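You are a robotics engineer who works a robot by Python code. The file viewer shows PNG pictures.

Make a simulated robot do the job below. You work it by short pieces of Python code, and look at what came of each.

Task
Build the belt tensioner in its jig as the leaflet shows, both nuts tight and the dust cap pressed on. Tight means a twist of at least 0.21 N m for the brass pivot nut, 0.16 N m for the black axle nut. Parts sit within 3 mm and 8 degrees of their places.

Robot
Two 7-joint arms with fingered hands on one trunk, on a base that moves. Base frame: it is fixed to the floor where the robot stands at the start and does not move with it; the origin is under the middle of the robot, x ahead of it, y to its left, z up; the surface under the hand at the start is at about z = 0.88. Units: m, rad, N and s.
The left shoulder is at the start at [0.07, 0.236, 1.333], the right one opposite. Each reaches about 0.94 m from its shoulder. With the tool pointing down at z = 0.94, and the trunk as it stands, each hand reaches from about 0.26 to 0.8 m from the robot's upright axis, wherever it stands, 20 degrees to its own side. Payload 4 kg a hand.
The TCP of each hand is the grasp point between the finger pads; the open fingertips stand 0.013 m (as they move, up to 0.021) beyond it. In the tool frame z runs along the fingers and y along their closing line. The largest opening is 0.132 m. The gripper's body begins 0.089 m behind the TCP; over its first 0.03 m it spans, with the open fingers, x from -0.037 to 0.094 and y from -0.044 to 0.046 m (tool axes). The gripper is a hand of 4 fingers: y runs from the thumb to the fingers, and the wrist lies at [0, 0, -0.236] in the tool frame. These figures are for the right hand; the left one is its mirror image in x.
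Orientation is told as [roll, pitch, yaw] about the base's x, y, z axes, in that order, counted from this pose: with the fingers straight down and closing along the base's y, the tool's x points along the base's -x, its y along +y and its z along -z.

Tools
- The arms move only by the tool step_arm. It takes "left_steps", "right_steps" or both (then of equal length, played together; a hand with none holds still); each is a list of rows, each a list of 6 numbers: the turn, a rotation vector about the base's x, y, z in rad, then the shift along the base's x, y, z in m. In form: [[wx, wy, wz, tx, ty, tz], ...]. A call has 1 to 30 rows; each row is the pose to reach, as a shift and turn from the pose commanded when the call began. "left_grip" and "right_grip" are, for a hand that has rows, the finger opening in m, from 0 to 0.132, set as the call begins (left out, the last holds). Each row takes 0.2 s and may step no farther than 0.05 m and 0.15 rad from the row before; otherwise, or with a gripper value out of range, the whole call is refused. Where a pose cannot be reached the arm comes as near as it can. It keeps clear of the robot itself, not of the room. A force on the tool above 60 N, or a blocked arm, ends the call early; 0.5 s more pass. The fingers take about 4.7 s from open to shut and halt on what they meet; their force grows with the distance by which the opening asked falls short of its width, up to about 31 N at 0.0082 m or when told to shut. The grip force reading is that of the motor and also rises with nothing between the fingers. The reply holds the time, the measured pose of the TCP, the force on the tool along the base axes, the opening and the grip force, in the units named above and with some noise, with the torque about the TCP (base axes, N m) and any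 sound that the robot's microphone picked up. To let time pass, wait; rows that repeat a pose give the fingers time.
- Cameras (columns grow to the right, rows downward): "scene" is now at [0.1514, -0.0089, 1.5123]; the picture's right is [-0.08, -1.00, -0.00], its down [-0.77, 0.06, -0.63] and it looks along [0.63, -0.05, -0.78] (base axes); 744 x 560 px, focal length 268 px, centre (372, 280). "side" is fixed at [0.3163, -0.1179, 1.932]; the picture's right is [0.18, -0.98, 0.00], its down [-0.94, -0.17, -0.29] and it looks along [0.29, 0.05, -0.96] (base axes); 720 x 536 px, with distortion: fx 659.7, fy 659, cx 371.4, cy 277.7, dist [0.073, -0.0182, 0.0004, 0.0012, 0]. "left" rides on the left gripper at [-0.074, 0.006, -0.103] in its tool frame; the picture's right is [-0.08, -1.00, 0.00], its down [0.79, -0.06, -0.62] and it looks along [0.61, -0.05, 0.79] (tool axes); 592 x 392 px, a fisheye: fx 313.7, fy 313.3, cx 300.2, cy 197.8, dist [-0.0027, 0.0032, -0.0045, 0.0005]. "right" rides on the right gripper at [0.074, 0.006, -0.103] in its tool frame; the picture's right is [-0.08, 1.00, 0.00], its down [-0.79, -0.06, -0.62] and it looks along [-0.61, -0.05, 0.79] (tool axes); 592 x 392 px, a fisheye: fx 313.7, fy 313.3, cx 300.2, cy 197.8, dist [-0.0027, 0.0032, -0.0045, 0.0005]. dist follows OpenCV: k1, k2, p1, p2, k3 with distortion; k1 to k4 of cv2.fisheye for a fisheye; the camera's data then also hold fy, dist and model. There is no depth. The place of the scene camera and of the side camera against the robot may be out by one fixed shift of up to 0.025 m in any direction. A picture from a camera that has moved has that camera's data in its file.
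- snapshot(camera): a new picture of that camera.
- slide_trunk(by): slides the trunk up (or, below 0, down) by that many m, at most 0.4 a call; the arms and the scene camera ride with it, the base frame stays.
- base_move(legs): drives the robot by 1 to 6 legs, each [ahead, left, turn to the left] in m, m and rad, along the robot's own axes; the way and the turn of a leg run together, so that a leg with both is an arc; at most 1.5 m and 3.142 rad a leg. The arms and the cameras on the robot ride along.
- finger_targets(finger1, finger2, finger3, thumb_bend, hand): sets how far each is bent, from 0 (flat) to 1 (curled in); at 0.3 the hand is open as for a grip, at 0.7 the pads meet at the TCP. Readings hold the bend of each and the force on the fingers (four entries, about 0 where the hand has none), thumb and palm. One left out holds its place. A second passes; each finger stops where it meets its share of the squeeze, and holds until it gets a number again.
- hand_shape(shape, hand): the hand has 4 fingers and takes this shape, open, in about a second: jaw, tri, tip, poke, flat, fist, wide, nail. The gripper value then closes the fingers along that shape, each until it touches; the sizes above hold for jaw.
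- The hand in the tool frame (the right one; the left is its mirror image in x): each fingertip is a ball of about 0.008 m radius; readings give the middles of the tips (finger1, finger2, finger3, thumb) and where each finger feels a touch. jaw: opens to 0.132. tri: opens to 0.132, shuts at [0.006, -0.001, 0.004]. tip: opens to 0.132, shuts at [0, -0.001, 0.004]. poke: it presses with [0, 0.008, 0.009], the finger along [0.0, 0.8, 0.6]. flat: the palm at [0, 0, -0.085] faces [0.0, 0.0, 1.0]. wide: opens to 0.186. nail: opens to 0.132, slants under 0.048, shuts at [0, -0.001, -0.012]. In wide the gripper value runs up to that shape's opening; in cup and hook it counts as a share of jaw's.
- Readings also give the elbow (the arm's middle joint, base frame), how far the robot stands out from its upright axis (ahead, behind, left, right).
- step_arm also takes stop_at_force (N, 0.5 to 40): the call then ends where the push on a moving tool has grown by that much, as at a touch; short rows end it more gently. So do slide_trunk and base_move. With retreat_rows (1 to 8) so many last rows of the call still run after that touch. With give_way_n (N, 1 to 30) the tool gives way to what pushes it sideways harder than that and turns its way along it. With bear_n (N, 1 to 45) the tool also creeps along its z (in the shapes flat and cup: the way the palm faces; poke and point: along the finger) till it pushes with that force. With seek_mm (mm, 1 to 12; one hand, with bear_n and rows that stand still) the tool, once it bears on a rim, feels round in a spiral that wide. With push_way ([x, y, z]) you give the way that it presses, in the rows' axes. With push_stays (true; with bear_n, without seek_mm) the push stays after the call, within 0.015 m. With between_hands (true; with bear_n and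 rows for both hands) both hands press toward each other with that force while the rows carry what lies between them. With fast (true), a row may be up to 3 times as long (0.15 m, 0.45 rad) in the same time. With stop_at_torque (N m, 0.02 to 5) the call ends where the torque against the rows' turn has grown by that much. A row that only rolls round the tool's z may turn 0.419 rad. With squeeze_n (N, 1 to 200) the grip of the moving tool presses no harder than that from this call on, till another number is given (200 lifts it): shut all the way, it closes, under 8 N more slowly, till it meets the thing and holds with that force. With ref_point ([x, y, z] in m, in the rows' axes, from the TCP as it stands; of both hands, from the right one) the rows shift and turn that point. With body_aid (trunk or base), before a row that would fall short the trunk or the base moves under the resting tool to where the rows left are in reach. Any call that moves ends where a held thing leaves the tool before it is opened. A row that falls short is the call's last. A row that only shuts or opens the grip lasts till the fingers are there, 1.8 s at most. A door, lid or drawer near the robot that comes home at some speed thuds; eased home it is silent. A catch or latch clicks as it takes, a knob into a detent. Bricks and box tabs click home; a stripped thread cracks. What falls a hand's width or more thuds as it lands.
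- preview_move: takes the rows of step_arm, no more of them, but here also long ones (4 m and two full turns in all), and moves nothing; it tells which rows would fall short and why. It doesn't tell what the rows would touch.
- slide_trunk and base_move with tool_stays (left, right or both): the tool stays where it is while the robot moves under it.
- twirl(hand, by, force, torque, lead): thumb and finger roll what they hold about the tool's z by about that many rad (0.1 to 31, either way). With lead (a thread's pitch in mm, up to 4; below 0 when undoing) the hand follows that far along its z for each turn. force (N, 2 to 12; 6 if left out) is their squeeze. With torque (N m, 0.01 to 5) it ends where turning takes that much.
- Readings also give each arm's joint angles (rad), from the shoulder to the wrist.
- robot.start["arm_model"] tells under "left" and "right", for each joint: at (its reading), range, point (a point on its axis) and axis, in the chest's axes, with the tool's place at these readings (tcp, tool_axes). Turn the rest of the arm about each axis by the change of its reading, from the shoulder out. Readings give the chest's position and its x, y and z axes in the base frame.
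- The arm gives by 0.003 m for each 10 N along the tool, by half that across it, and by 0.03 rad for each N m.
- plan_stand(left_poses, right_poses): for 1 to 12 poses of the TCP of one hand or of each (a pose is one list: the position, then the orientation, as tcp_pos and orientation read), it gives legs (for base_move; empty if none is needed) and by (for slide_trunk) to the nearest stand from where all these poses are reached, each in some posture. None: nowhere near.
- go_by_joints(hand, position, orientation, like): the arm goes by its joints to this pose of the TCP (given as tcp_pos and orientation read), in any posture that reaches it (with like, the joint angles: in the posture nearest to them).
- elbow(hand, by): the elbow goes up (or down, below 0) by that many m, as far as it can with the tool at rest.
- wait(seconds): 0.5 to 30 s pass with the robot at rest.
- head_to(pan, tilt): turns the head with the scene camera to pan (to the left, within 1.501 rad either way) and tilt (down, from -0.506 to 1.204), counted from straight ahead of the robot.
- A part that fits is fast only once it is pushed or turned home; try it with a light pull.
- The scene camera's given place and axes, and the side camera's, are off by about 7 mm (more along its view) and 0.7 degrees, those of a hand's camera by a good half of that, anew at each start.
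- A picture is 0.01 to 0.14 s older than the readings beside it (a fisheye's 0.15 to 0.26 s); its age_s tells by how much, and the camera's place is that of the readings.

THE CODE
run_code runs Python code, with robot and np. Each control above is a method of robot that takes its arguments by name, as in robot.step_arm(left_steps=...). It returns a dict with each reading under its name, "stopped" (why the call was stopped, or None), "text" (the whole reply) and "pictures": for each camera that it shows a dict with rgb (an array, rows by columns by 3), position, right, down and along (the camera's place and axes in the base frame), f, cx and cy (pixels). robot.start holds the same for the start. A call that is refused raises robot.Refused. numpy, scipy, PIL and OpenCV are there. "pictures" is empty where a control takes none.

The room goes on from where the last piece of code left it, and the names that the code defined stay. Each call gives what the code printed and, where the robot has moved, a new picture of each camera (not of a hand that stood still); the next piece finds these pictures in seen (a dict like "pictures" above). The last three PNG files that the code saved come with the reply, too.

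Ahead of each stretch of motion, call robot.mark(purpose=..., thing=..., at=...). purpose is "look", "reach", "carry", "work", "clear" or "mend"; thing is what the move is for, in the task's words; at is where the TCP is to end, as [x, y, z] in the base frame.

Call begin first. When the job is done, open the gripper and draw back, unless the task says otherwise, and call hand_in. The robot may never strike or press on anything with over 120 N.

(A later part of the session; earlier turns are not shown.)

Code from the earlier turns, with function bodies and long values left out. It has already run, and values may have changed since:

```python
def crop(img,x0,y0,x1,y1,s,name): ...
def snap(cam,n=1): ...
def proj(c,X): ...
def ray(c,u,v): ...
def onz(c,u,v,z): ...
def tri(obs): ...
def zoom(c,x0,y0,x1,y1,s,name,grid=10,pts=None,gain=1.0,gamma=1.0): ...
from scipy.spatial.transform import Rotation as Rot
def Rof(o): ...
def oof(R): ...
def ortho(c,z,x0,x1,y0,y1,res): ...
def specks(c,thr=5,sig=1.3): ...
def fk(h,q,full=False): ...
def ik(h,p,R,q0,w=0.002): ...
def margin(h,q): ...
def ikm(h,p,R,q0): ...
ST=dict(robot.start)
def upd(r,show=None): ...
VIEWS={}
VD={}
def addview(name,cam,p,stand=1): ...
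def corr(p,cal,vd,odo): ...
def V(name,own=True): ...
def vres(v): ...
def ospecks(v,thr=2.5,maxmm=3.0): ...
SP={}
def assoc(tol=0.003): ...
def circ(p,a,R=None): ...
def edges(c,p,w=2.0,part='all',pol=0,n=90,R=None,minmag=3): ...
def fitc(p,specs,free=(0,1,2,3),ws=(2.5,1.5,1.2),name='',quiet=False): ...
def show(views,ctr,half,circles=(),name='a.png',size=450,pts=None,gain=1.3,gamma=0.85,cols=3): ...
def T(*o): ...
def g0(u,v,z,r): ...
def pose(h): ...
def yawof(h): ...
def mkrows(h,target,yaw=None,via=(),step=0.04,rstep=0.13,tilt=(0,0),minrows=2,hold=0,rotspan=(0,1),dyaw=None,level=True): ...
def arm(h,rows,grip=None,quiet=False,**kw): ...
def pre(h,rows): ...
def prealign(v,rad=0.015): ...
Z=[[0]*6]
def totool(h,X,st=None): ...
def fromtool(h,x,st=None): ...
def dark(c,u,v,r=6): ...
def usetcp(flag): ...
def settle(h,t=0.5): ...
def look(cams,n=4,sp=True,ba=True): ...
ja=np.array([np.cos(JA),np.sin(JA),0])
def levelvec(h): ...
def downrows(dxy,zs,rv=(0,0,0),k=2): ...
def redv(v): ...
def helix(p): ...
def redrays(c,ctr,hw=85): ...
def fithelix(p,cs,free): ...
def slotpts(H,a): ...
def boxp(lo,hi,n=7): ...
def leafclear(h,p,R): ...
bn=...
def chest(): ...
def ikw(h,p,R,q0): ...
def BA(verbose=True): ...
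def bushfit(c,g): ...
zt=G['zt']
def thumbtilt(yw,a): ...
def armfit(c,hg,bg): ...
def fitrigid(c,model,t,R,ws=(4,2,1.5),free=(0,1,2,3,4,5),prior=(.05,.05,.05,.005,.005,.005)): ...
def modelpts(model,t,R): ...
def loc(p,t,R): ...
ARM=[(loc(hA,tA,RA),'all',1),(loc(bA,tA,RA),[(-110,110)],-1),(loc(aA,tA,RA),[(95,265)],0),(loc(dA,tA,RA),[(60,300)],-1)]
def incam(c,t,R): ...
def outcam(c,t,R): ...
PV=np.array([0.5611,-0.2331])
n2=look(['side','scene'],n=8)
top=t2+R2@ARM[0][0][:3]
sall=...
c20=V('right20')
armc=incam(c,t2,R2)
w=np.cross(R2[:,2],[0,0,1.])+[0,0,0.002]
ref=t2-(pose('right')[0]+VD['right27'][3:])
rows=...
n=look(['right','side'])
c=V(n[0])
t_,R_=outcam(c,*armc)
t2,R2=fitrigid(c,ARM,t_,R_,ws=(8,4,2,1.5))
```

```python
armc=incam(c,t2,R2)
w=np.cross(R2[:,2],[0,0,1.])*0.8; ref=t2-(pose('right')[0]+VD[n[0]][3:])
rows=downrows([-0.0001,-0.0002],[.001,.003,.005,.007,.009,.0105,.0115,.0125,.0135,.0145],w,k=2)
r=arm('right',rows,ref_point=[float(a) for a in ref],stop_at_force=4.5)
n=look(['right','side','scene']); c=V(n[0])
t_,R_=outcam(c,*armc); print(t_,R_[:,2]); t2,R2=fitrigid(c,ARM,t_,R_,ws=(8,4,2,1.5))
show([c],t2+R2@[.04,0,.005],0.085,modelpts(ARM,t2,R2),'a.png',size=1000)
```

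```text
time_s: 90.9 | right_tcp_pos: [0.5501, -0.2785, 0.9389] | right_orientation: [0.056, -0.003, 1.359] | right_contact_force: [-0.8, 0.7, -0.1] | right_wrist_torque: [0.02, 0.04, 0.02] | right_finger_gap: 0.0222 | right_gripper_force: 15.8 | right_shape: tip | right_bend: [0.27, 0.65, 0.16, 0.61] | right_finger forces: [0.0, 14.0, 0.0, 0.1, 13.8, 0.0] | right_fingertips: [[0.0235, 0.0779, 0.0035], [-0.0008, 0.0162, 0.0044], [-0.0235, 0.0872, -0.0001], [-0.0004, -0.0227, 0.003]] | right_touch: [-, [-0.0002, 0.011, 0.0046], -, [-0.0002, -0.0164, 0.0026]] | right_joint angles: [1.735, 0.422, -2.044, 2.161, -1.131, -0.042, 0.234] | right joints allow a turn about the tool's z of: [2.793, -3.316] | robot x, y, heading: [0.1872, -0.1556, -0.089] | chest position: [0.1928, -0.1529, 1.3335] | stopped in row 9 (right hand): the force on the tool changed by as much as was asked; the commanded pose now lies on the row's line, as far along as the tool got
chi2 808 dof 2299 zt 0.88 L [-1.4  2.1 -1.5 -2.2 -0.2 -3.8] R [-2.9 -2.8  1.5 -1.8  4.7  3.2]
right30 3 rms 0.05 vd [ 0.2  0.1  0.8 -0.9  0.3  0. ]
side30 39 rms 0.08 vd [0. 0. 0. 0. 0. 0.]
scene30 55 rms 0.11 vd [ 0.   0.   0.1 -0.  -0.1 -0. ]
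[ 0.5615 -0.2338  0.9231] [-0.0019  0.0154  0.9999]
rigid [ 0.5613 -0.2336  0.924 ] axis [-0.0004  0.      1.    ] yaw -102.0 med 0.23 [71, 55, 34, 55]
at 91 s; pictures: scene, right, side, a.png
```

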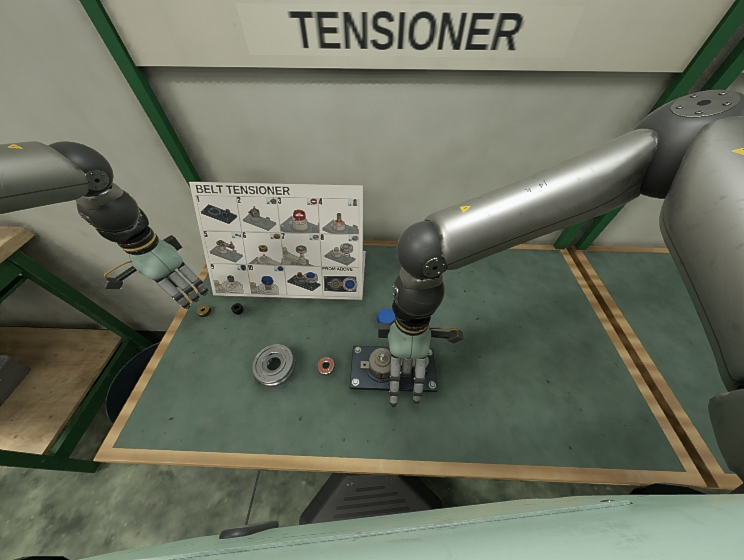

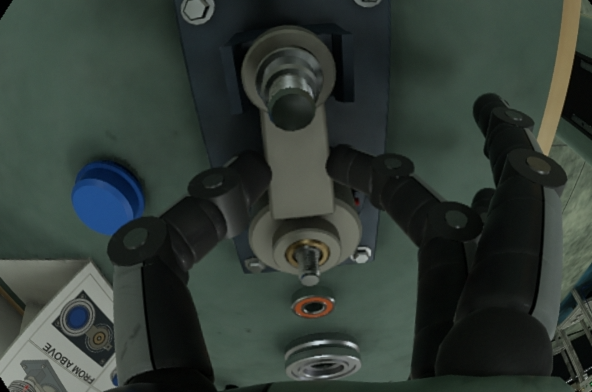

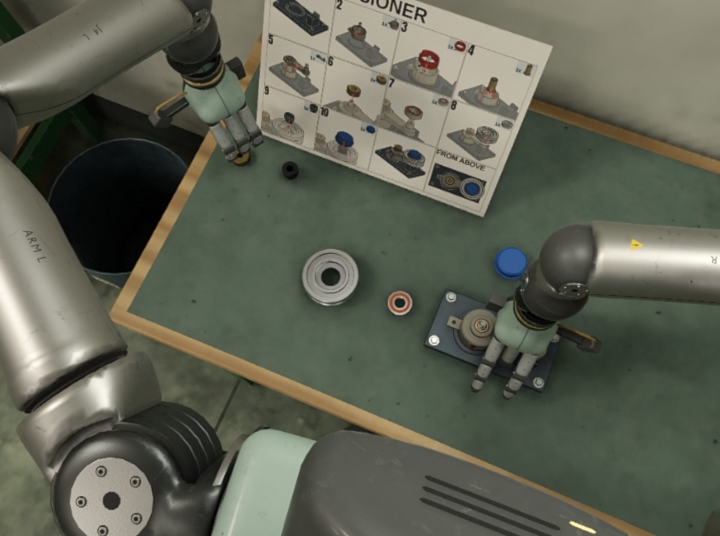

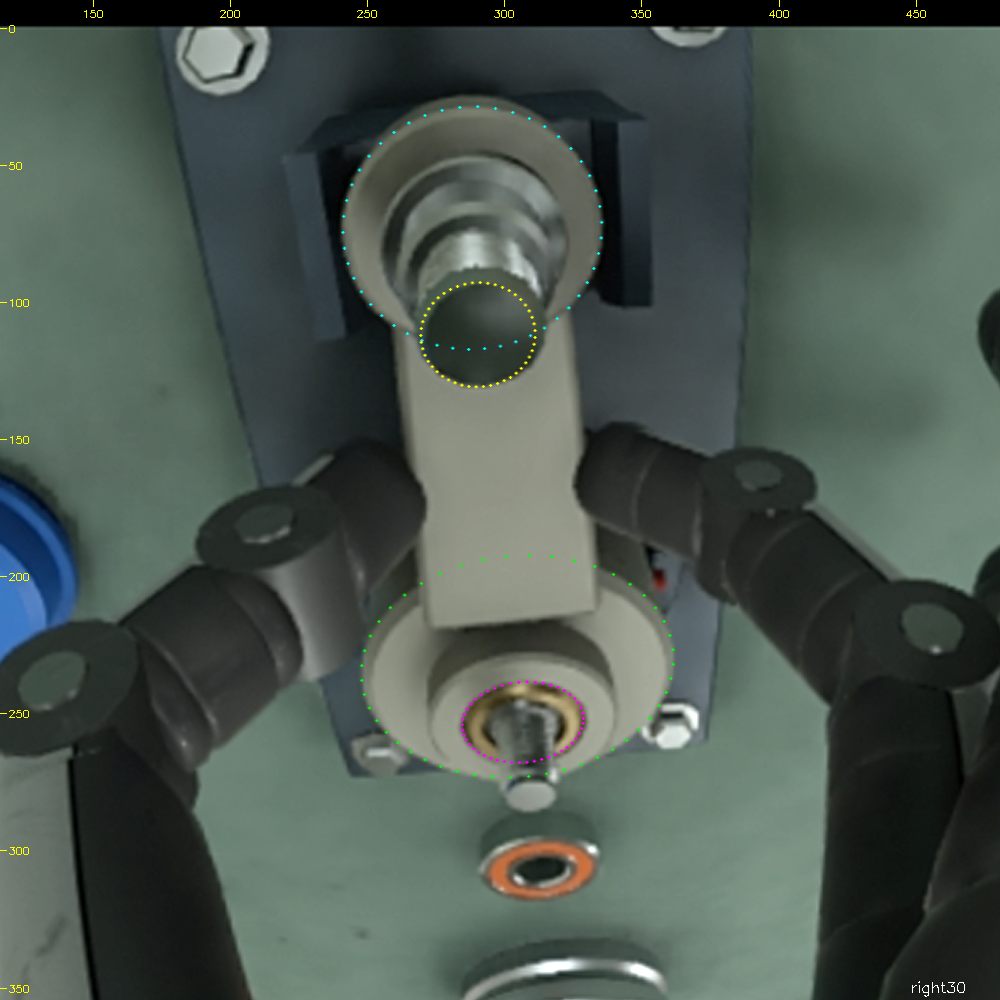

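```python
p0=pose('right')[0]; tgt=np.array([0.62,-0.525,1.03])
robot.mark(purpose='clear',thing='the tensioner arm',at=[float(a) for a in tgt])
r=arm('right',Z,grip=0.045,quiet=True); print(ST['right_finger_gap'],ST['stopped'])
rows=mkrows('right',tgt,np.radians(108),via=[[p0[0],p0[1],0.99],[p0[0],p0[1],1.04]],rotspan=(0.2,1),step=0.035)
print((np.array(rows)[:,3:]+p0)[:6])
r=arm('right',rows,grip=0.075,quiet=True); print(ST['right_tcp_pos'],ST['stopped'])
bn=fitc(bn,[(v,'all',-1) for v in ['left6','left9','left14','side1']],name='brass nut')
bnh=fitc([*bn[:3],0.0048],[(v,'all',1) for v in ['left6','left9','left14','side1']],name='brass nut hole')
ywN=np.radians(135)
tgt=np.r_[bnh[:2]-(Rof([0,0,ywN])@[0,-0.0015,0])[:2],0.915]
robot.mark(purpose='reach',thing='the brass pivot nut',at=[float(tgt[0]),float(tgt[1]),0.8945])
r=upd(robot.hand_shape(shape='tip',hand='left'),'left')
r=arm('left',mkrows('left',tgt,ywN,step=0.007),grip=0.046)
settle('left')
n=look(['left','right','side','scene']); c=V(n[0])
b2=fitc(bnh,[(c,'all',1)],free=(0,1,3),name='hole here'); b3=fitc(bn,[(c,'all',-1)],free=(0,1,3),name='top here')
print(totool('left',b2[:3]-VD[n[0]][3:]))
show([c],bn,0.03,[b2,b3],'a.png',size=700)
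show(n[1:],[0.552,-0.275,.935],0.085,[],'b.png')
```

```text
0.0465 None
[[ 0.5501 -0.2785  0.9498]
 [ 0.5501 -0.2786  0.9742]
 [ 0.5501 -0.2786  1.0082]
 [ 0.5563 -0.3006  1.0267]
 [ 0.5655 -0.3331  1.0307]
 [ 0.5748 -0.3657  1.0323]]
[0.6185, -0.5243, 1.029] None
brass nut [0.796  0.2069 0.8935 0.015 ] n [62, 64, 90, 77] med 0.25 inl 0.75
brass nut hole [0.7959 0.207  0.8942 0.0051] n [90, 90, 90, 90] med 0.3 inl 0.78
time_s: 96.9 | left_tcp_pos: [0.7965, 0.2068, 0.9819] | left_orientation: [0.001, 0.003, 2.362] | left_contact_force: [-0.5, -0.7, 0.2] | left_wrist_torque: [-0.02, -0.01, 0.0] | left_finger_gap: 0.1312 | left_gripper_force: 0.1 | left_shape: tip | left_bend: [0.04, 0.31, 0.06, 0.31] | left_finger forces: [0.0, 0.0, 0.1, 0.0, 0.0, 0.0] | left_fingertips: [[-0.0226, 0.0998, -0.0088], [-0.0002, 0.0736, 0.0063], [0.0222, 0.098, -0.0089], [-0.0005, -0.0729, 0.004]] | left_joint angles: [1.88, 0.869, -2.218, 1.433, -1.185, 0.25, -0.141] | robot x, y, heading: [0.1872, -0.1556, -0.089] | chest position: [0.1921, -0.1538, 1.3334]
time_s: 99.8 | left_tcp_pos: [0.794, 0.205, 0.9149] | left_orientation: [0.003, 0.003, 2.355] | left_contact_force: [-0.7, -0.6, -0.2] | left_wrist_torque: [0.0, 0.0, -0.02] | left_finger_gap: 0.0468 | left_gripper_force: 0.1 | left_shape: tip | left_bend: [0.01, 0.56, 0.04, 0.56] | left_finger forces: [0.1, 0.1, 0.1, 0.0, 0.0, 0.0] | left_fingertips: [[-0.0228, 0.1025, -0.0119], [0.0001, 0.0313, 0.005], [0.0239, 0.0993, -0.0086], [0.0007, -0.0333, 0.0031]] | left_joint angles: [1.7, 0.855, -2.155, 1.365, -1.103, 0.18, -0.171] | left joints allow a turn about the tool's z of: [2.967, -3.316] | robot x, y, heading: [0.1872, -0.1556, -0.089] | chest position: [0.1921, -0.1538, 1.3338]
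settle [0.794, 0.205, 0.9149] [0.794, 0.2049, 0.915] [0.003, 0.003, 2.355] [0.003, 0.003, 2.355] F [-0.19, 0.08, -0.33] [0.0, 0.4, 0.1]
chi2 885 dof 2571 zt 0.88 L [-1.3  2.2 -1.6 -2.1 -0.1 -3.6] R [-3.1 -2.7  1.3 -1.7  4.6  3.4]
left31 4 rms 0.31 vd [ 0.7 -0.1 -0.3  1.1  0.7 -0.3]
right31 25 rms 0.17 vd [ 1.3 -0.3  0.4 -0.1 -0.  -0.5]
side31 46 rms 0.09 vd [0. 0. 0. 0. 0. 0.]
scene31 54 rms 0.12 vd [-0.   0.2 -0.1  0.1  0.   0. ]
hole here [0.7955 0.2067 0.8942 0.0054] n [80] med 0.13 inl 0.84
top here [0.7955 0.2067 0.8935 0.0152] n [88] med 0.27 inl 0.77
[-0.0005 -0.0012  0.0205]
at 100 s; pictures: scene, right, left, side, a.png, b.png
```

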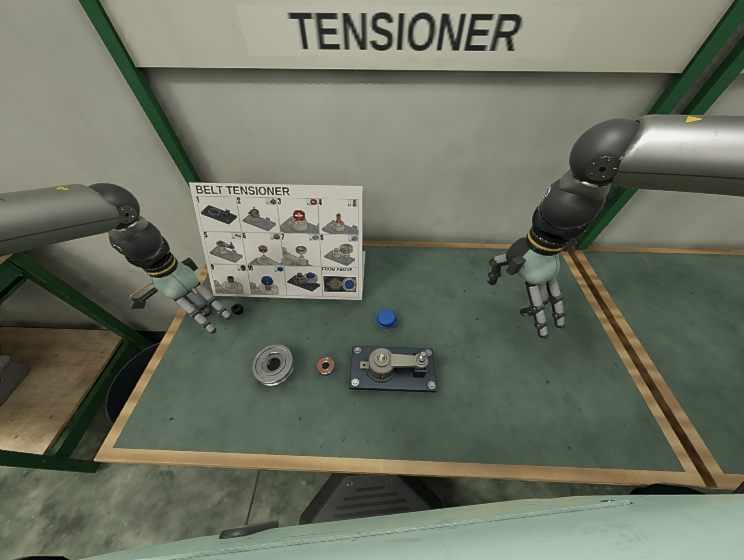

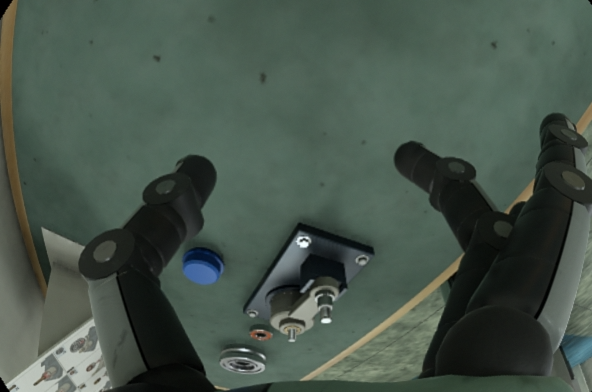

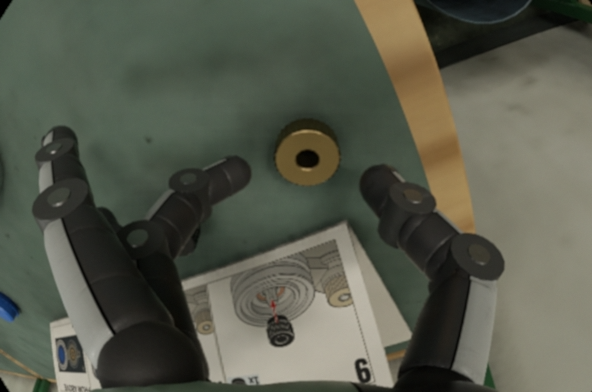

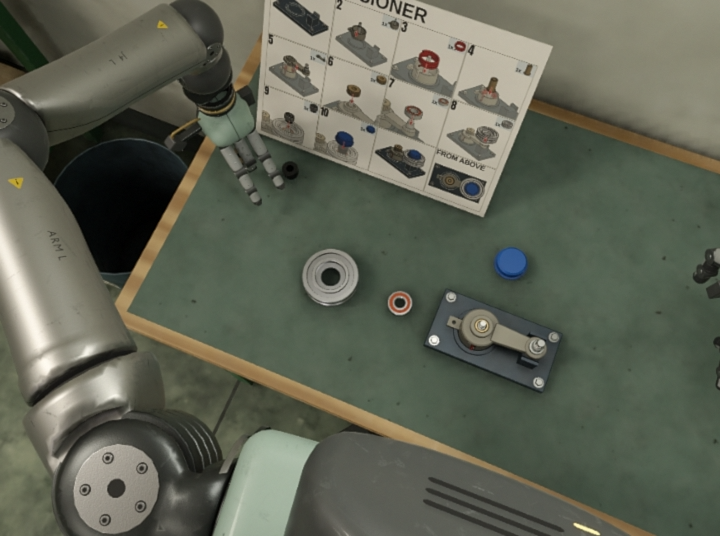

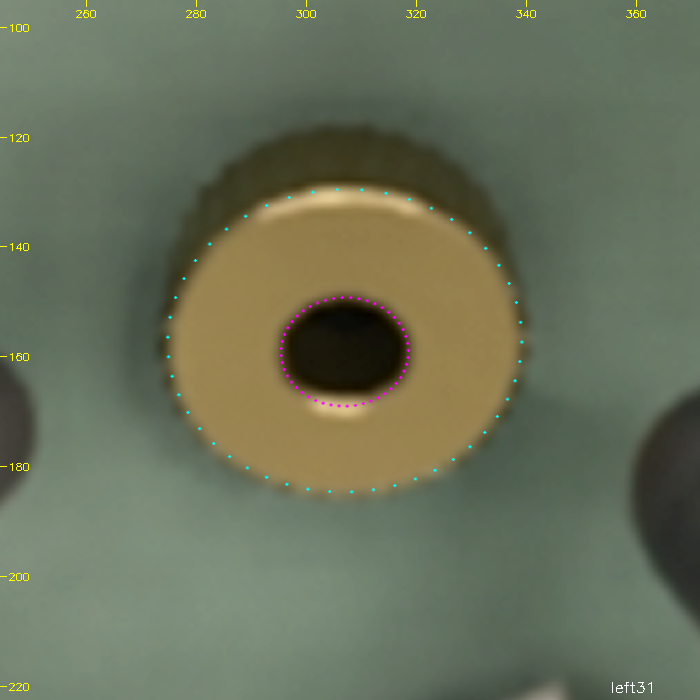

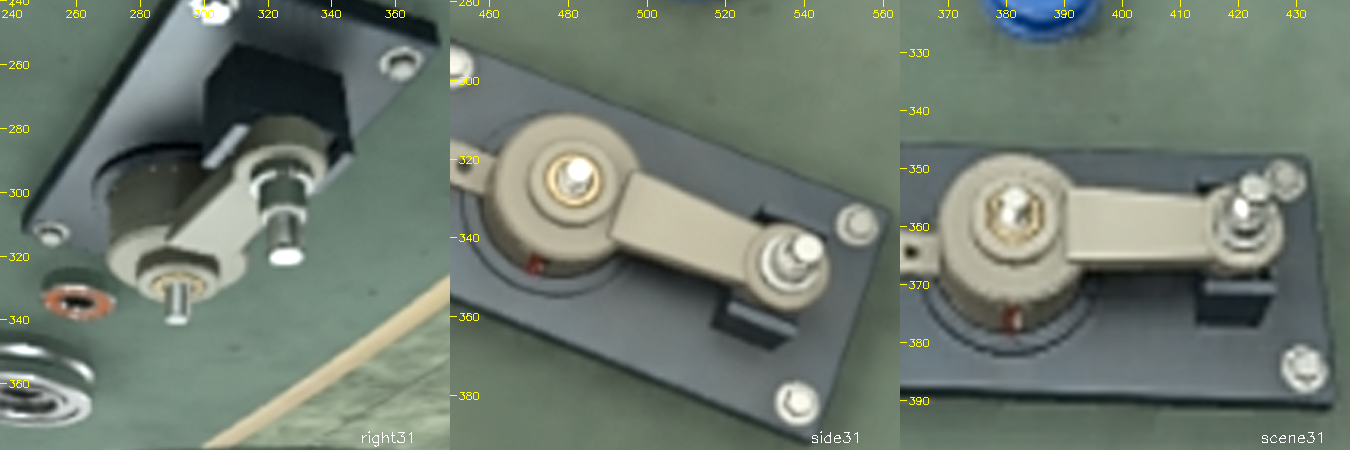

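```python
dx=pose('left')[1]@[-0.0004,0.0003,0]
r=arm('left',downrows(dx[:2],[.004,.010,.015,.018,.020]))
r=arm('left',Z*2,grip=0.0,squeeze_n=10)
n=look(['left']); c=V(n[0])
b2=fitc(b2,[(c,'all',1)],free=(0,1,3),ws=(5,2,1.5),name='hole here'); b3=fitc([*b2[:2],*b3[2:]],[(c,'all',-1)],free=(0,1,3),name='top here')
b4=fitc([*b2[:2],zt+.001,.016],[(c,'near',1)],free=(3,),name='bottom here')
print(totool('left',b2[:3]-VD[n[0]][3:]))
show([c],bn,0.04,[b2,b3,b4],'a.png',size=800)
```

```text
time_s: 101.6 | left_tcp_pos: [0.795, 0.2057, 0.8957] | left_orientation: [0.003, 0.002, 2.355] | left_contact_force: [-0.7, 0.0, -0.1] | left_wrist_torque: [-0.01, 0.0, -0.03] | left_finger_gap: 0.0468 | left_gripper_force: 0.0 | left_shape: tip | left_bend: [0.01, 0.56, 0.05, 0.56] | left_finger forces: [0.0, 0.0, 0.1, 0.1, 0.1, 0.1] | left_fingertips: [[-0.0228, 0.1025, -0.0119], [0.0001, 0.0313, 0.005], [0.0229, 0.0978, -0.0083], [0.0007, -0.0333, 0.0031]] | left_joint angles: [1.656, 0.843, -2.155, 1.34, -1.068, 0.171, -0.175] | left joints allow a turn about the tool's z of: [2.967, -3.316] | robot x, y, heading: [0.1872, -0.1556, -0.089] | chest position: [0.1922, -0.1538, 1.3338]
time_s: 103.5 | left_tcp_pos: [0.795, 0.2057, 0.8957] | left_orientation: [0.003, 0.002, 2.355] | left_contact_force: [0.3, 0.3, -0.3] | left_mean force: [-0.1, 0.23, -0.04] | left_wrist_torque: [0.02, -0.03, 0.01] | left_finger_gap: 0.0276 | left_gripper_force: 11.0 | left_shape: tip | left_bend: [0.15, 0.62, 0.17, 0.62] | left_finger forces: [0.0, 8.5, 0.0, 0.0, 8.5, 0.1] | left_fingertips: [[-0.0227, 0.0893, -0.0019], [-0.0004, 0.0204, 0.0051], [0.0229, 0.0869, -0.0011], [-0.0003, -0.0226, 0.0031]] | left_touch: [-, [0.0012, 0.0164, 0.0047], -, [0.0005, -0.0167, 0.0032]] | left_joint angles: [1.656, 0.845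, -2.155, 1.34, -1.066, 0.169, -0.175] | left joints allow a turn about the tool's z of: [2.967, -3.316] | robot x, y, heading: [0.1872, -0.1556, -0.089] | chest position: [0.1922, -0.1538, 1.3338]
chi2 894 dof 2581 zt 0.88 L [-1.3  2.2 -1.3 -2.2 -0.2 -3.6] R [-3.1 -2.9  1.4 -1.7  4.6  3.4]
left32 3 rms 0.21 vd [ 0.7 -0.8 -0.7 -0.7  0.  -0.9]
hole here [0.795  0.2054 0.8942 0.0054] n [90] med 0.25 inl 0.73
top here [0.7953 0.2054 0.8935 0.0153] n [76] med 0.22 inl 0.8
bottom here [0.795  0.2054 0.881  0.0154] n [41] med 0.22 inl 0.78
[ 0.0007 -0.0002  0.0006]
at 104 s; pictures: scene, left, side, a.png
```

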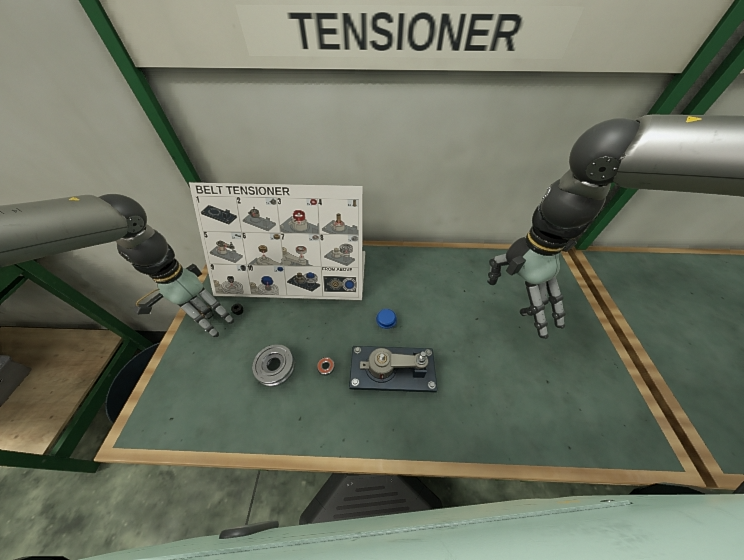

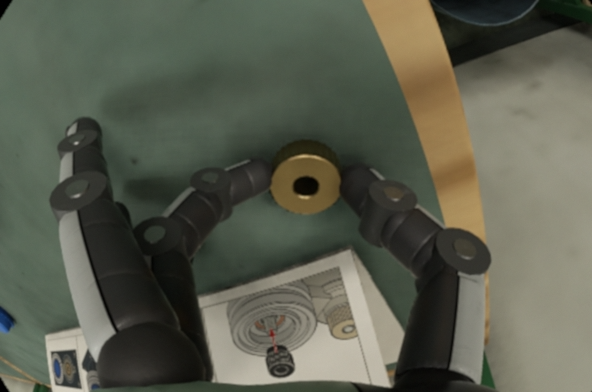

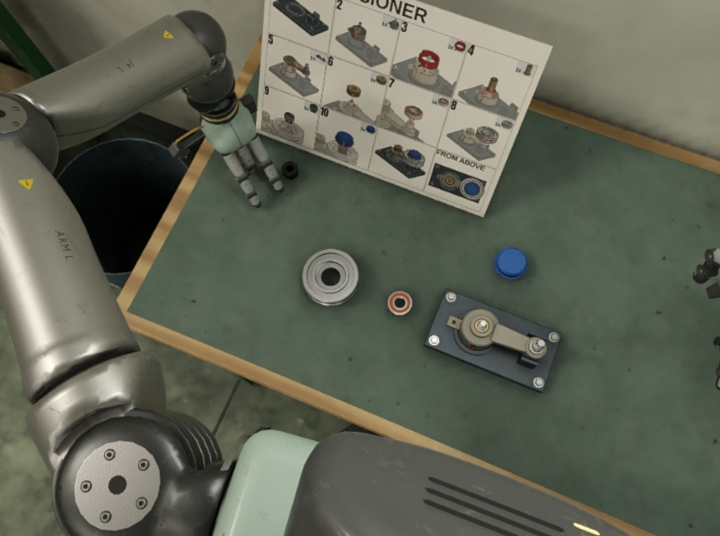

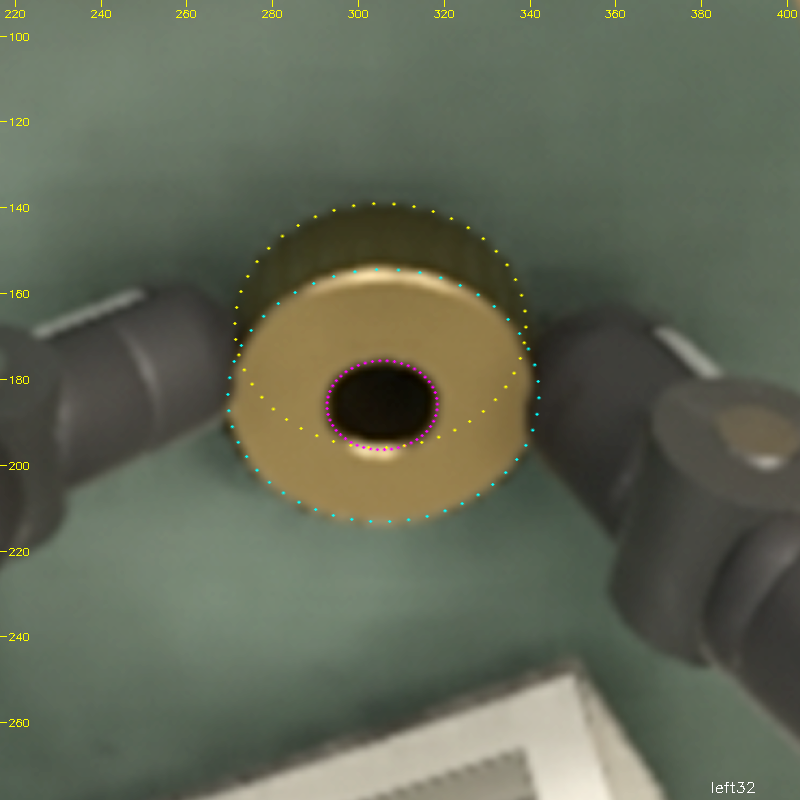

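```python
tN=np.array([*((b2[:2]+b3[:2])/2),zt]); RN=np.eye(3)
NUT=[(loc(b2,tN,RN),'all',1),(loc(b3,tN,RN),'all',-1)]
nutc=incam(c,tN,RN)
def truetcp(v):
    p=VIEWS[v]; return np.array(p['st'][p['cam']+'_tcp_pos'])+VD[v][3:]
p0,Rc=pose('left'); off=VD[n[0]][3:].copy()
dy=np.radians(80)-yawof('left'); Rz=Rot.from_euler('z',dy).as_matrix()
PV=np.array([0.5614,-0.2331])
tgt=np.r_[PV,0.965]-Rz@(tN-(p0+off))-off
rows=mkrows('left',tgt,dyaw=dy,level=False,via=[p0+[0,0,.05],p0+[-.04,-.03,.12],tgt+[.01,.02,.04]],rotspan=(0.12,0.92))
print(min(leafclear('left',p0+r_[3:],Rot.from_rotvec(r_[:3]).as_matrix()@Rc) for r_ in rows)); pre('left',rows)
robot.mark(purpose='carry',thing='the brass pivot nut',at=[float(PV[0]),float(PV[1]),0.970])
r=arm('left',rows); settle('left'); print(tgt)
n=look(['left','right']); c=V(n[0])
t_,R_=outcam(c,*nutc); print(t_,R_[:,2]); t2,R2=fitrigid(c,NUT,t_,R_,prior=(.02,.02,.001,.001,.001,.0003))
hubtop=fitc([*PV,0.9405,.017],[(c,[(0,160)],-1)],free=(0,1,3),name='hub top'); dsc=fitc([*PV,0.9295,.029],[(c,[(0,160)],-1)],free=(0,1),name='disc')
show([c,n[1]],[*PV,.955],0.045,modelpts(NUT,t2,R2)+[[*PV,.9562,.0042],dsc,[*t2,.0155],hubtop],'a.png',size=700)
```

```text
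0.031559670308289635
17 rows: every row is in reach
left fingertips at the last pose, as now bent (base frame): [[0.477, -0.194, 0.982], [0.54, -0.228, 0.975], [0.471, -0.24, 0.981], [0.583, -0.236, 0.977]]
time_s: 107.4 | left_tcp_pos: [0.5618, -0.2334, 0.9815] | left_orientation: [-0.001, 0.004, 1.401] | left_contact_force: [0.4, 0.3, -1.5] | left_wrist_torque: [0.03, -0.01, -0.05] | left_finger_gap: 0.0276 | left_gripper_force: 9.7 | left_shape: tip | left_bend: [0.26, 0.62, 0.27, 0.62] | left_finger forces: [0.1, 8.5, 0.0, 0.1, 8.4, 0.0] | left_fingertips: [[-0.0236, 0.0776, 0.0039], [-0.0004, 0.0204, 0.0051], [0.0231, 0.0771, 0.0043], [-0.0003, -0.0226, 0.0031]] | left_touch: [-, [0.0003, 0.0153, 0.0047], -, [0.0011, -0.0163, 0.0033]] | left_joint angles: [1.806, 0.033, -1.923, 1.951, -1.162, 0.089, 0.244] | left joints allow a turn about the tool's z of: [3.491, -2.793] | robot x, y, heading: [0.1872, -0.1556, -0.089] | chest position: [0.1906, -0.1568, 1.3335]
settle [0.5618, -0.2334, 0.9815] [0.5617, -0.2336, 0.9805] [-0.001, 0.004, 1.401] [-0.001, 0.004, 1.401] F [0.29, -0.3, -0.64] [0.0, 0.7, -1.1]
[ 0.5619 -0.2323  0.9807]
chi2 928 dof 2659 zt 0.88 L [-1.2  2.3 -1.4 -2.2 -0.1 -3.5] R [-3.2 -2.7  1.4 -1.7  4.5  3.5]
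left33 14 rms 0.17 vd [ 0.3  0.1  0.5 -0.7 -0.8 -0. ]
right33 24 rms 0.17 vd [ 0.1  0.7  0.5 -0.4 -0.5 -0.3]
[ 0.5612 -0.2354  0.9656] [-0.0025  0.002   1.    ]
rigid [ 0.5608 -0.2362  0.9645] axis [0.0006 0.0198 0.9998] yaw -54.58 med 0.33 [85, 84]
hub top [ 0.5614 -0.2338  0.9405  0.0168] n [39] med 0.09 inl 0.97
disc [ 0.5615 -0.2342  0.9295  0.029 ] n [37] med 0.09 inl 0.86
at 108 s; pictures: scene, left, side, a.png
```

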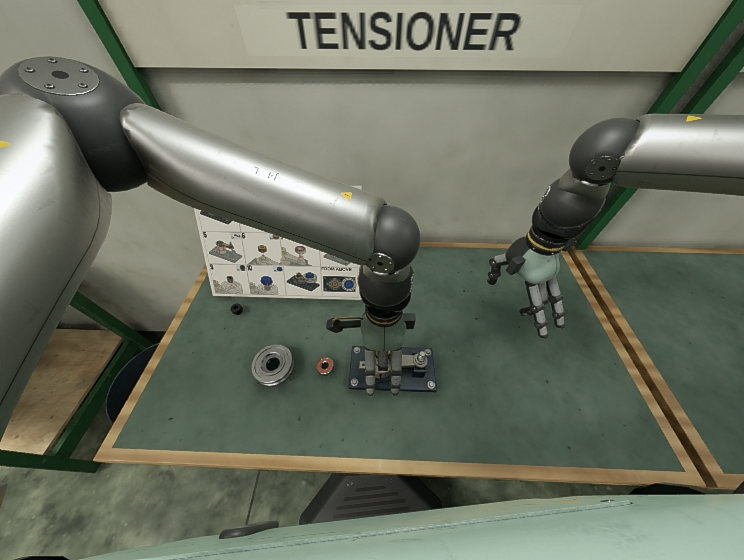

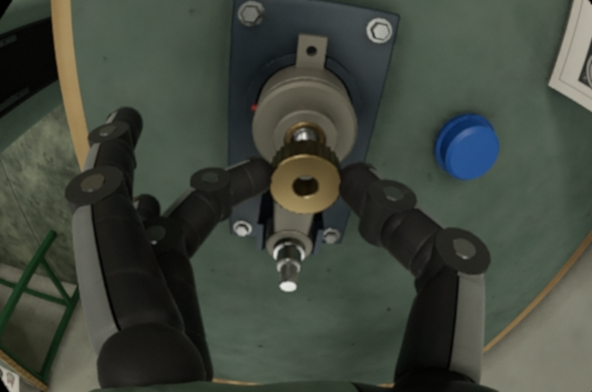

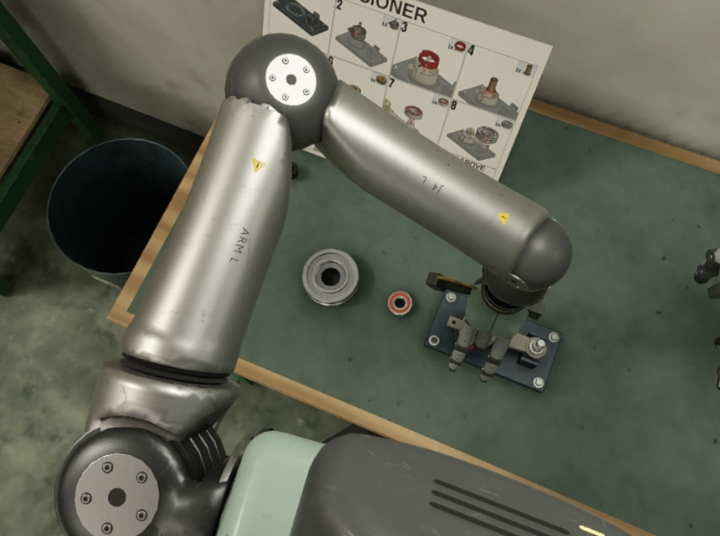

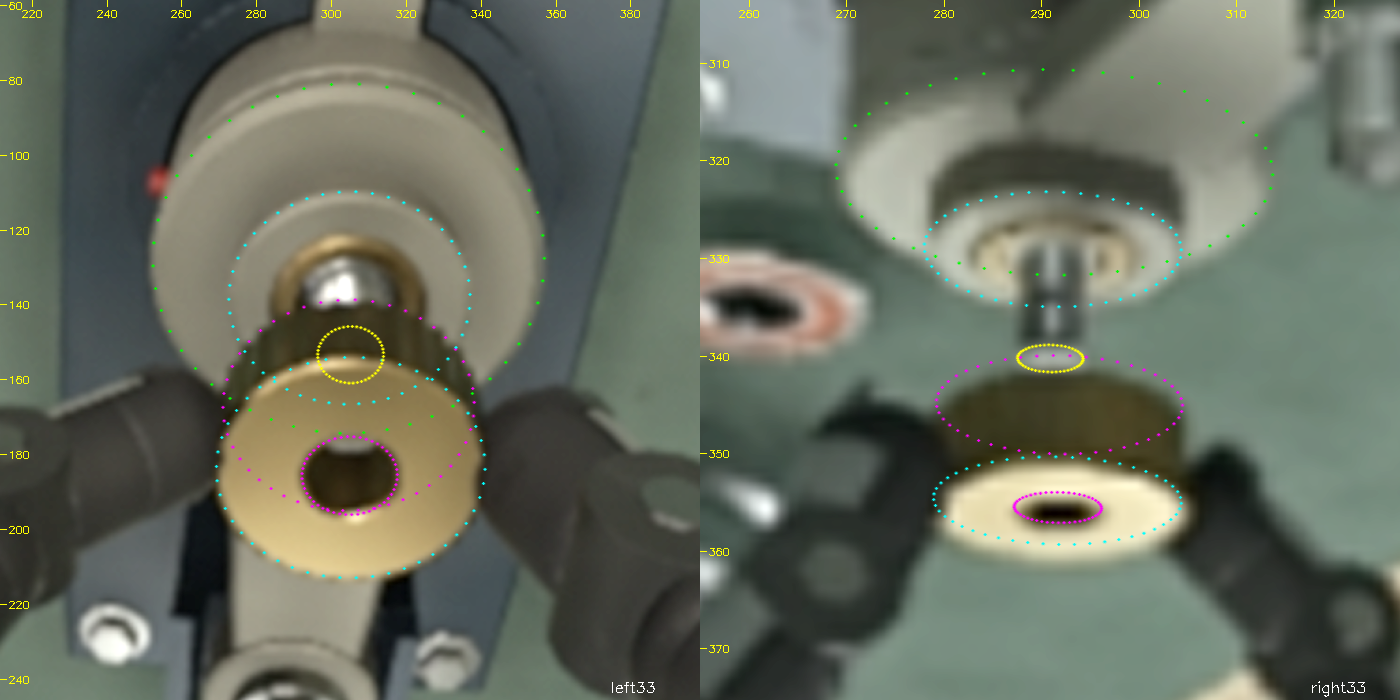

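```python
nt=fitc([0.5612,-0.2354,0.9791,.0152],[('left33','all',-1),('right33','all',-1)],name='nut top')
nh=fitc([*nt[:3],.0053],[('left33','all',1),('right33','all',1)],name='nut hole')
ht=fitc([*PV,0.9405,.017],[('left33',[(0,160)],-1),('right33',[(200,380)],-1),('right30',[(170,350)],-1)],name='hub top')
bs=fitc([*PV,0.9415,.0098],[('left33',[(0,160)],0)],free=(0,1,3),ws=(1.5,1),name='bush')
sall=fitc([*PV,0.9562,.0042],[('left10','far',-1),('left11','far',-1),('left13','far',-1),('right27','far',-1),('right30','far',-1),('right31','all',-1),('side31','all',-1)],free=(0,1,2),ws=(1.5,1),name='stud all')
axs=fitc([*(PV-ja[:2]*.0855),0.9718,.0048],[('left33','all',-1),('right31','all',-1),('side31','all',-1)],ws=(2.5,1.5,1),name='axle top')
```

```text
nut top [ 0.5608 -0.2351  0.9793  0.0153] n [74, 80] med 0.17 inl 0.88
nut hole [ 0.5608 -0.2354  0.9794  0.0054] n [80, 90] med 0.22 inl 0.85
hub top [ 0.5614 -0.2331  0.9404  0.0162] n [39, 41, 41] med 0.22 inl 0.79
bush [ 0.5619 -0.2329  0.9415  0.01  ] n [31] med 0.08 inl 0.97
stud all [ 0.5613 -0.2332  0.9563  0.0042] n [45, 28, 45, 45, 45, 90, 83] med 0.25 inl 0.83
axle top [ 0.5437 -0.3175  0.971   0.0052] n [90, 90, 90] med 0.17 inl 0.99
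at 108 s; pictures: none, as the robot has not moved
```

```python
r=arm('left',downrows([0.0005,0.0021],[.002,.004,.006,.008,.009,.010,.011,.012,.013,.014,.015],levelvec('left')*0.5),stop_at_force=3.2)
n=look(['left','right']); c=V(n[0])
def nutfit(n,g,R=.0153,rh=.0054,ws=(4,2,1.5)):
    a=fitc([*g[:3],R],[(v,'all',-1) for v in n],free=(0,1,2),ws=ws,name='nut top')
    b=fitc([*a[:3],rh],[(v,'all',1) for v in n],free=(0,1,2),ws=(2,1.5),name='nut hole'); return a,b
t_,R_=outcam(c,*nutc); print(t_)
nt,nh=nutfit(n,t_+[0,0,.0137])
show(n,[*PV,.955],0.045,[nt,nh],'a.png',size=700)
```

```text
time_s: 111.2 | left_tcp_pos: [0.5608, -0.2307, 0.9654] | left_orientation: [-0.001, 0.006, 1.401] | left_contact_force: [0.2, -0.5, -2.0] | left_wrist_torque: [0.01, -0.04, 0.0] | left_finger_gap: 0.027 | left_gripper_force: 10.2 | left_shape: tip | left_bend: [0.26, 0.62, 0.27, 0.62] | left_finger forces: [0.1, 8.2, 0.0, 0.1, 9.3, 0.1] | left_fingertips: [[-0.0236, 0.0776, 0.0039], [-0.0004, 0.0204, 0.0051], [0.0231, 0.0771, 0.0043], [-0.0003, -0.0227, 0.004]] | left_touch: [-, [0.0015, 0.0147, 0.0044], -, [0.0005, -0.0161, 0.0042]] | left_joint angles: [1.777, 0.03, -1.948, 1.944, -1.148, 0.054, 0.236] | left joints allow a turn about the tool's z of: [3.491, -2.793] | robot x, y, heading: [0.1872, -0.1556, -0.089] | chest position: [0.1907, -0.1572, 1.3335]
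chi2 964 dof 2733 zt 0.88 L [-1.   2.2 -1.4 -2.1 -0.1 -3.4] R [-3.2 -2.6  1.5 -1.7  4.5  3.6]
left34 10 rms 0.19 vd [ 1.2 -0.3  1.1  0.3 -1.  -0.5]
right34 27 rms 0.19 vd [-0.2  0.6  0.3 -0.3 -0.2 -0.2]
[ 0.5614 -0.2327  0.9499]
nut top [ 0.561  -0.2326  0.9635  0.0153] n [79, 89] med 0.19 inl 0.76
nut hole [ 0.561  -0.2329  0.9636  0.0054] n [90, 90] med 0.15 inl 0.9
at 111 s; pictures: scene, left, side, a.png
```

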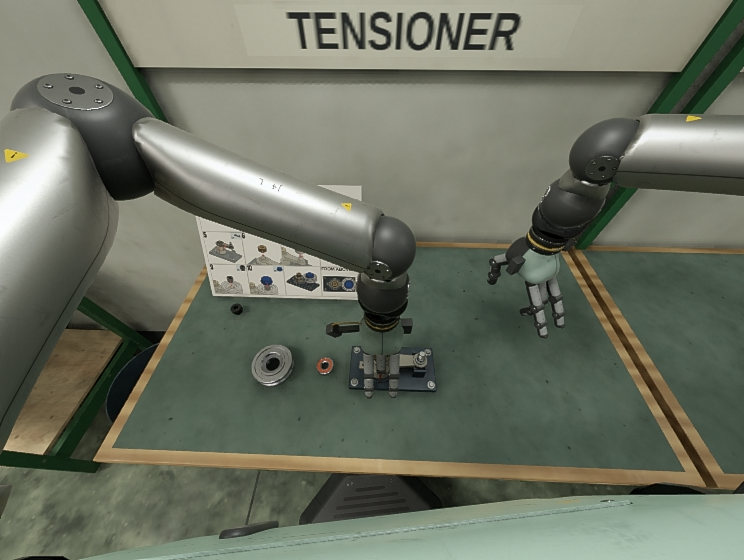

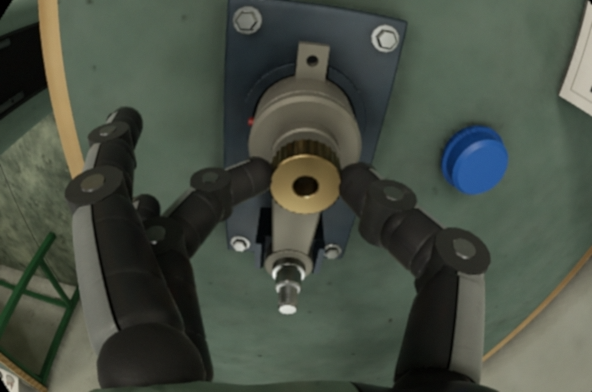

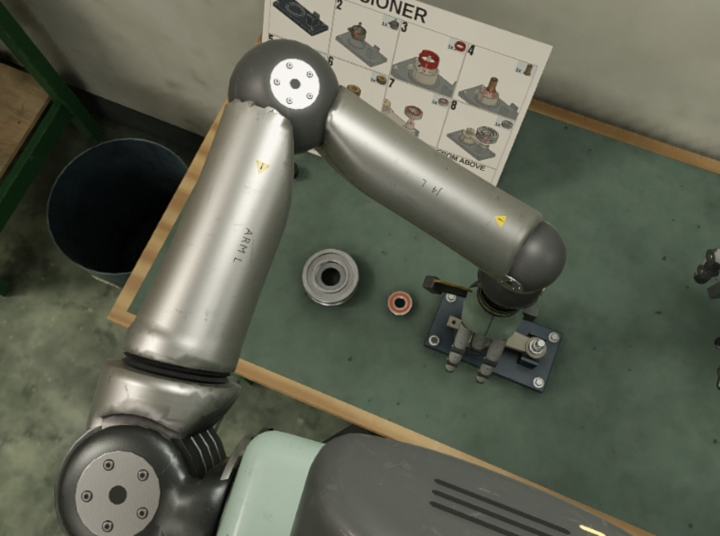

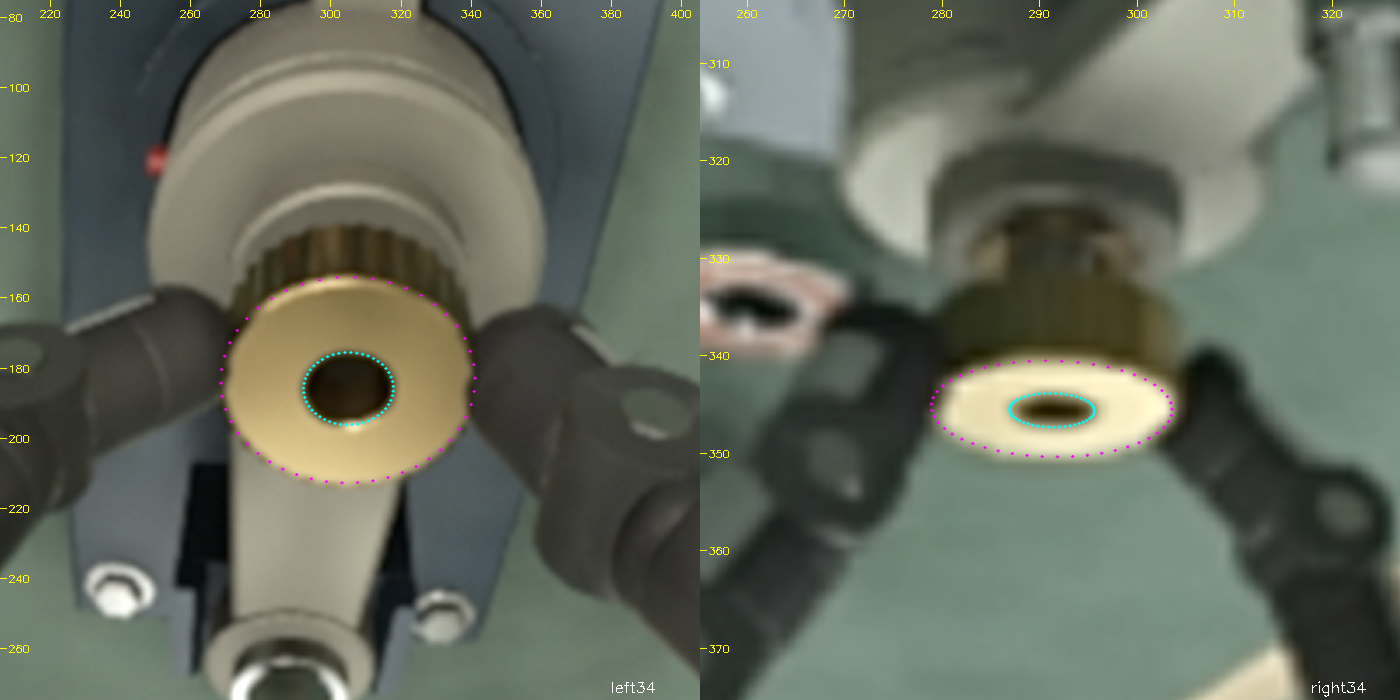

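```python
r=arm('left',downrows([0.0002,-0.0003],[.001,.002,.003,.004,.005,.006,.007,.008,.009,.010]),stop_at_force=3.2)
n=look(['left','right']); c=V(n[0])
t_,R_=outcam(c,*nutc); print(t_)
nt,nh=nutfit(n,t_+[0,0,.0137])
show(n,[*PV,.955],0.045,[nt,nh],'a.png',size=700)
```

```text
time_s: 112.7 | left_tcp_pos: [0.561, -0.2318, 0.9632] | left_orientation: [-0.001, 0.004, 1.401] | left_contact_force: [-0.6, -1.9, -0.4] | left_wrist_torque: [-0.03, 0.05, -0.01] | left_finger_gap: 0.0271 | left_gripper_force: 10.3 | left_shape: tip | left_bend: [0.26, 0.62, 0.27, 0.62] | left_finger forces: [0.0, 9.0, 0.0, 0.1, 8.8, 0.0] | left_fingertips: [[-0.0236, 0.0776, 0.0039], [-0.0004, 0.0204, 0.0051], [0.0231, 0.0771, 0.0043], [-0.0003, -0.0227, 0.004]] | left_touch: [-, [0.0006, 0.0158, 0.0049], -, [0.0008, -0.0158, 0.0043]] | left_joint angles: [1.772, 0.03, -1.951, 1.939, -1.147, 0.051, 0.232] | left joints allow a turn about the tool's z of: [3.491, -2.793] | robot x, y, heading: [0.1872, -0.1556, -0.089] | chest position: [0.1904, -0.1572, 1.3335] | stopped in row 5 (left hand): the force on the tool changed by as much as was asked; the commanded pose now lies on the row's line, as far along as the tool got
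chi2 991 dof 2807 zt 0.88 L [-1.   2.2 -1.5 -2.1 -0.1 -3.4] R [-3.3 -2.5  1.5 -1.7  4.5  3.6]
left35 12 rms 0.23 vd [ 0.3  0.4  0.8  0.4  0.5 -0.3]
right35 25 rms 0.14 vd [ 0.1  0.7  0.4 -0.2 -0.4 -0.4]
[ 0.5616 -0.2323  0.948 ]
nut top [ 0.5615 -0.2324  0.9618  0.0153] n [82, 90] med 0.21 inl 0.83
nut hole [ 0.5614 -0.2325  0.9618  0.0054] n [90, 90] med 0.19 inl 0.82
at 113 s; pictures: scene, side, a.png
```

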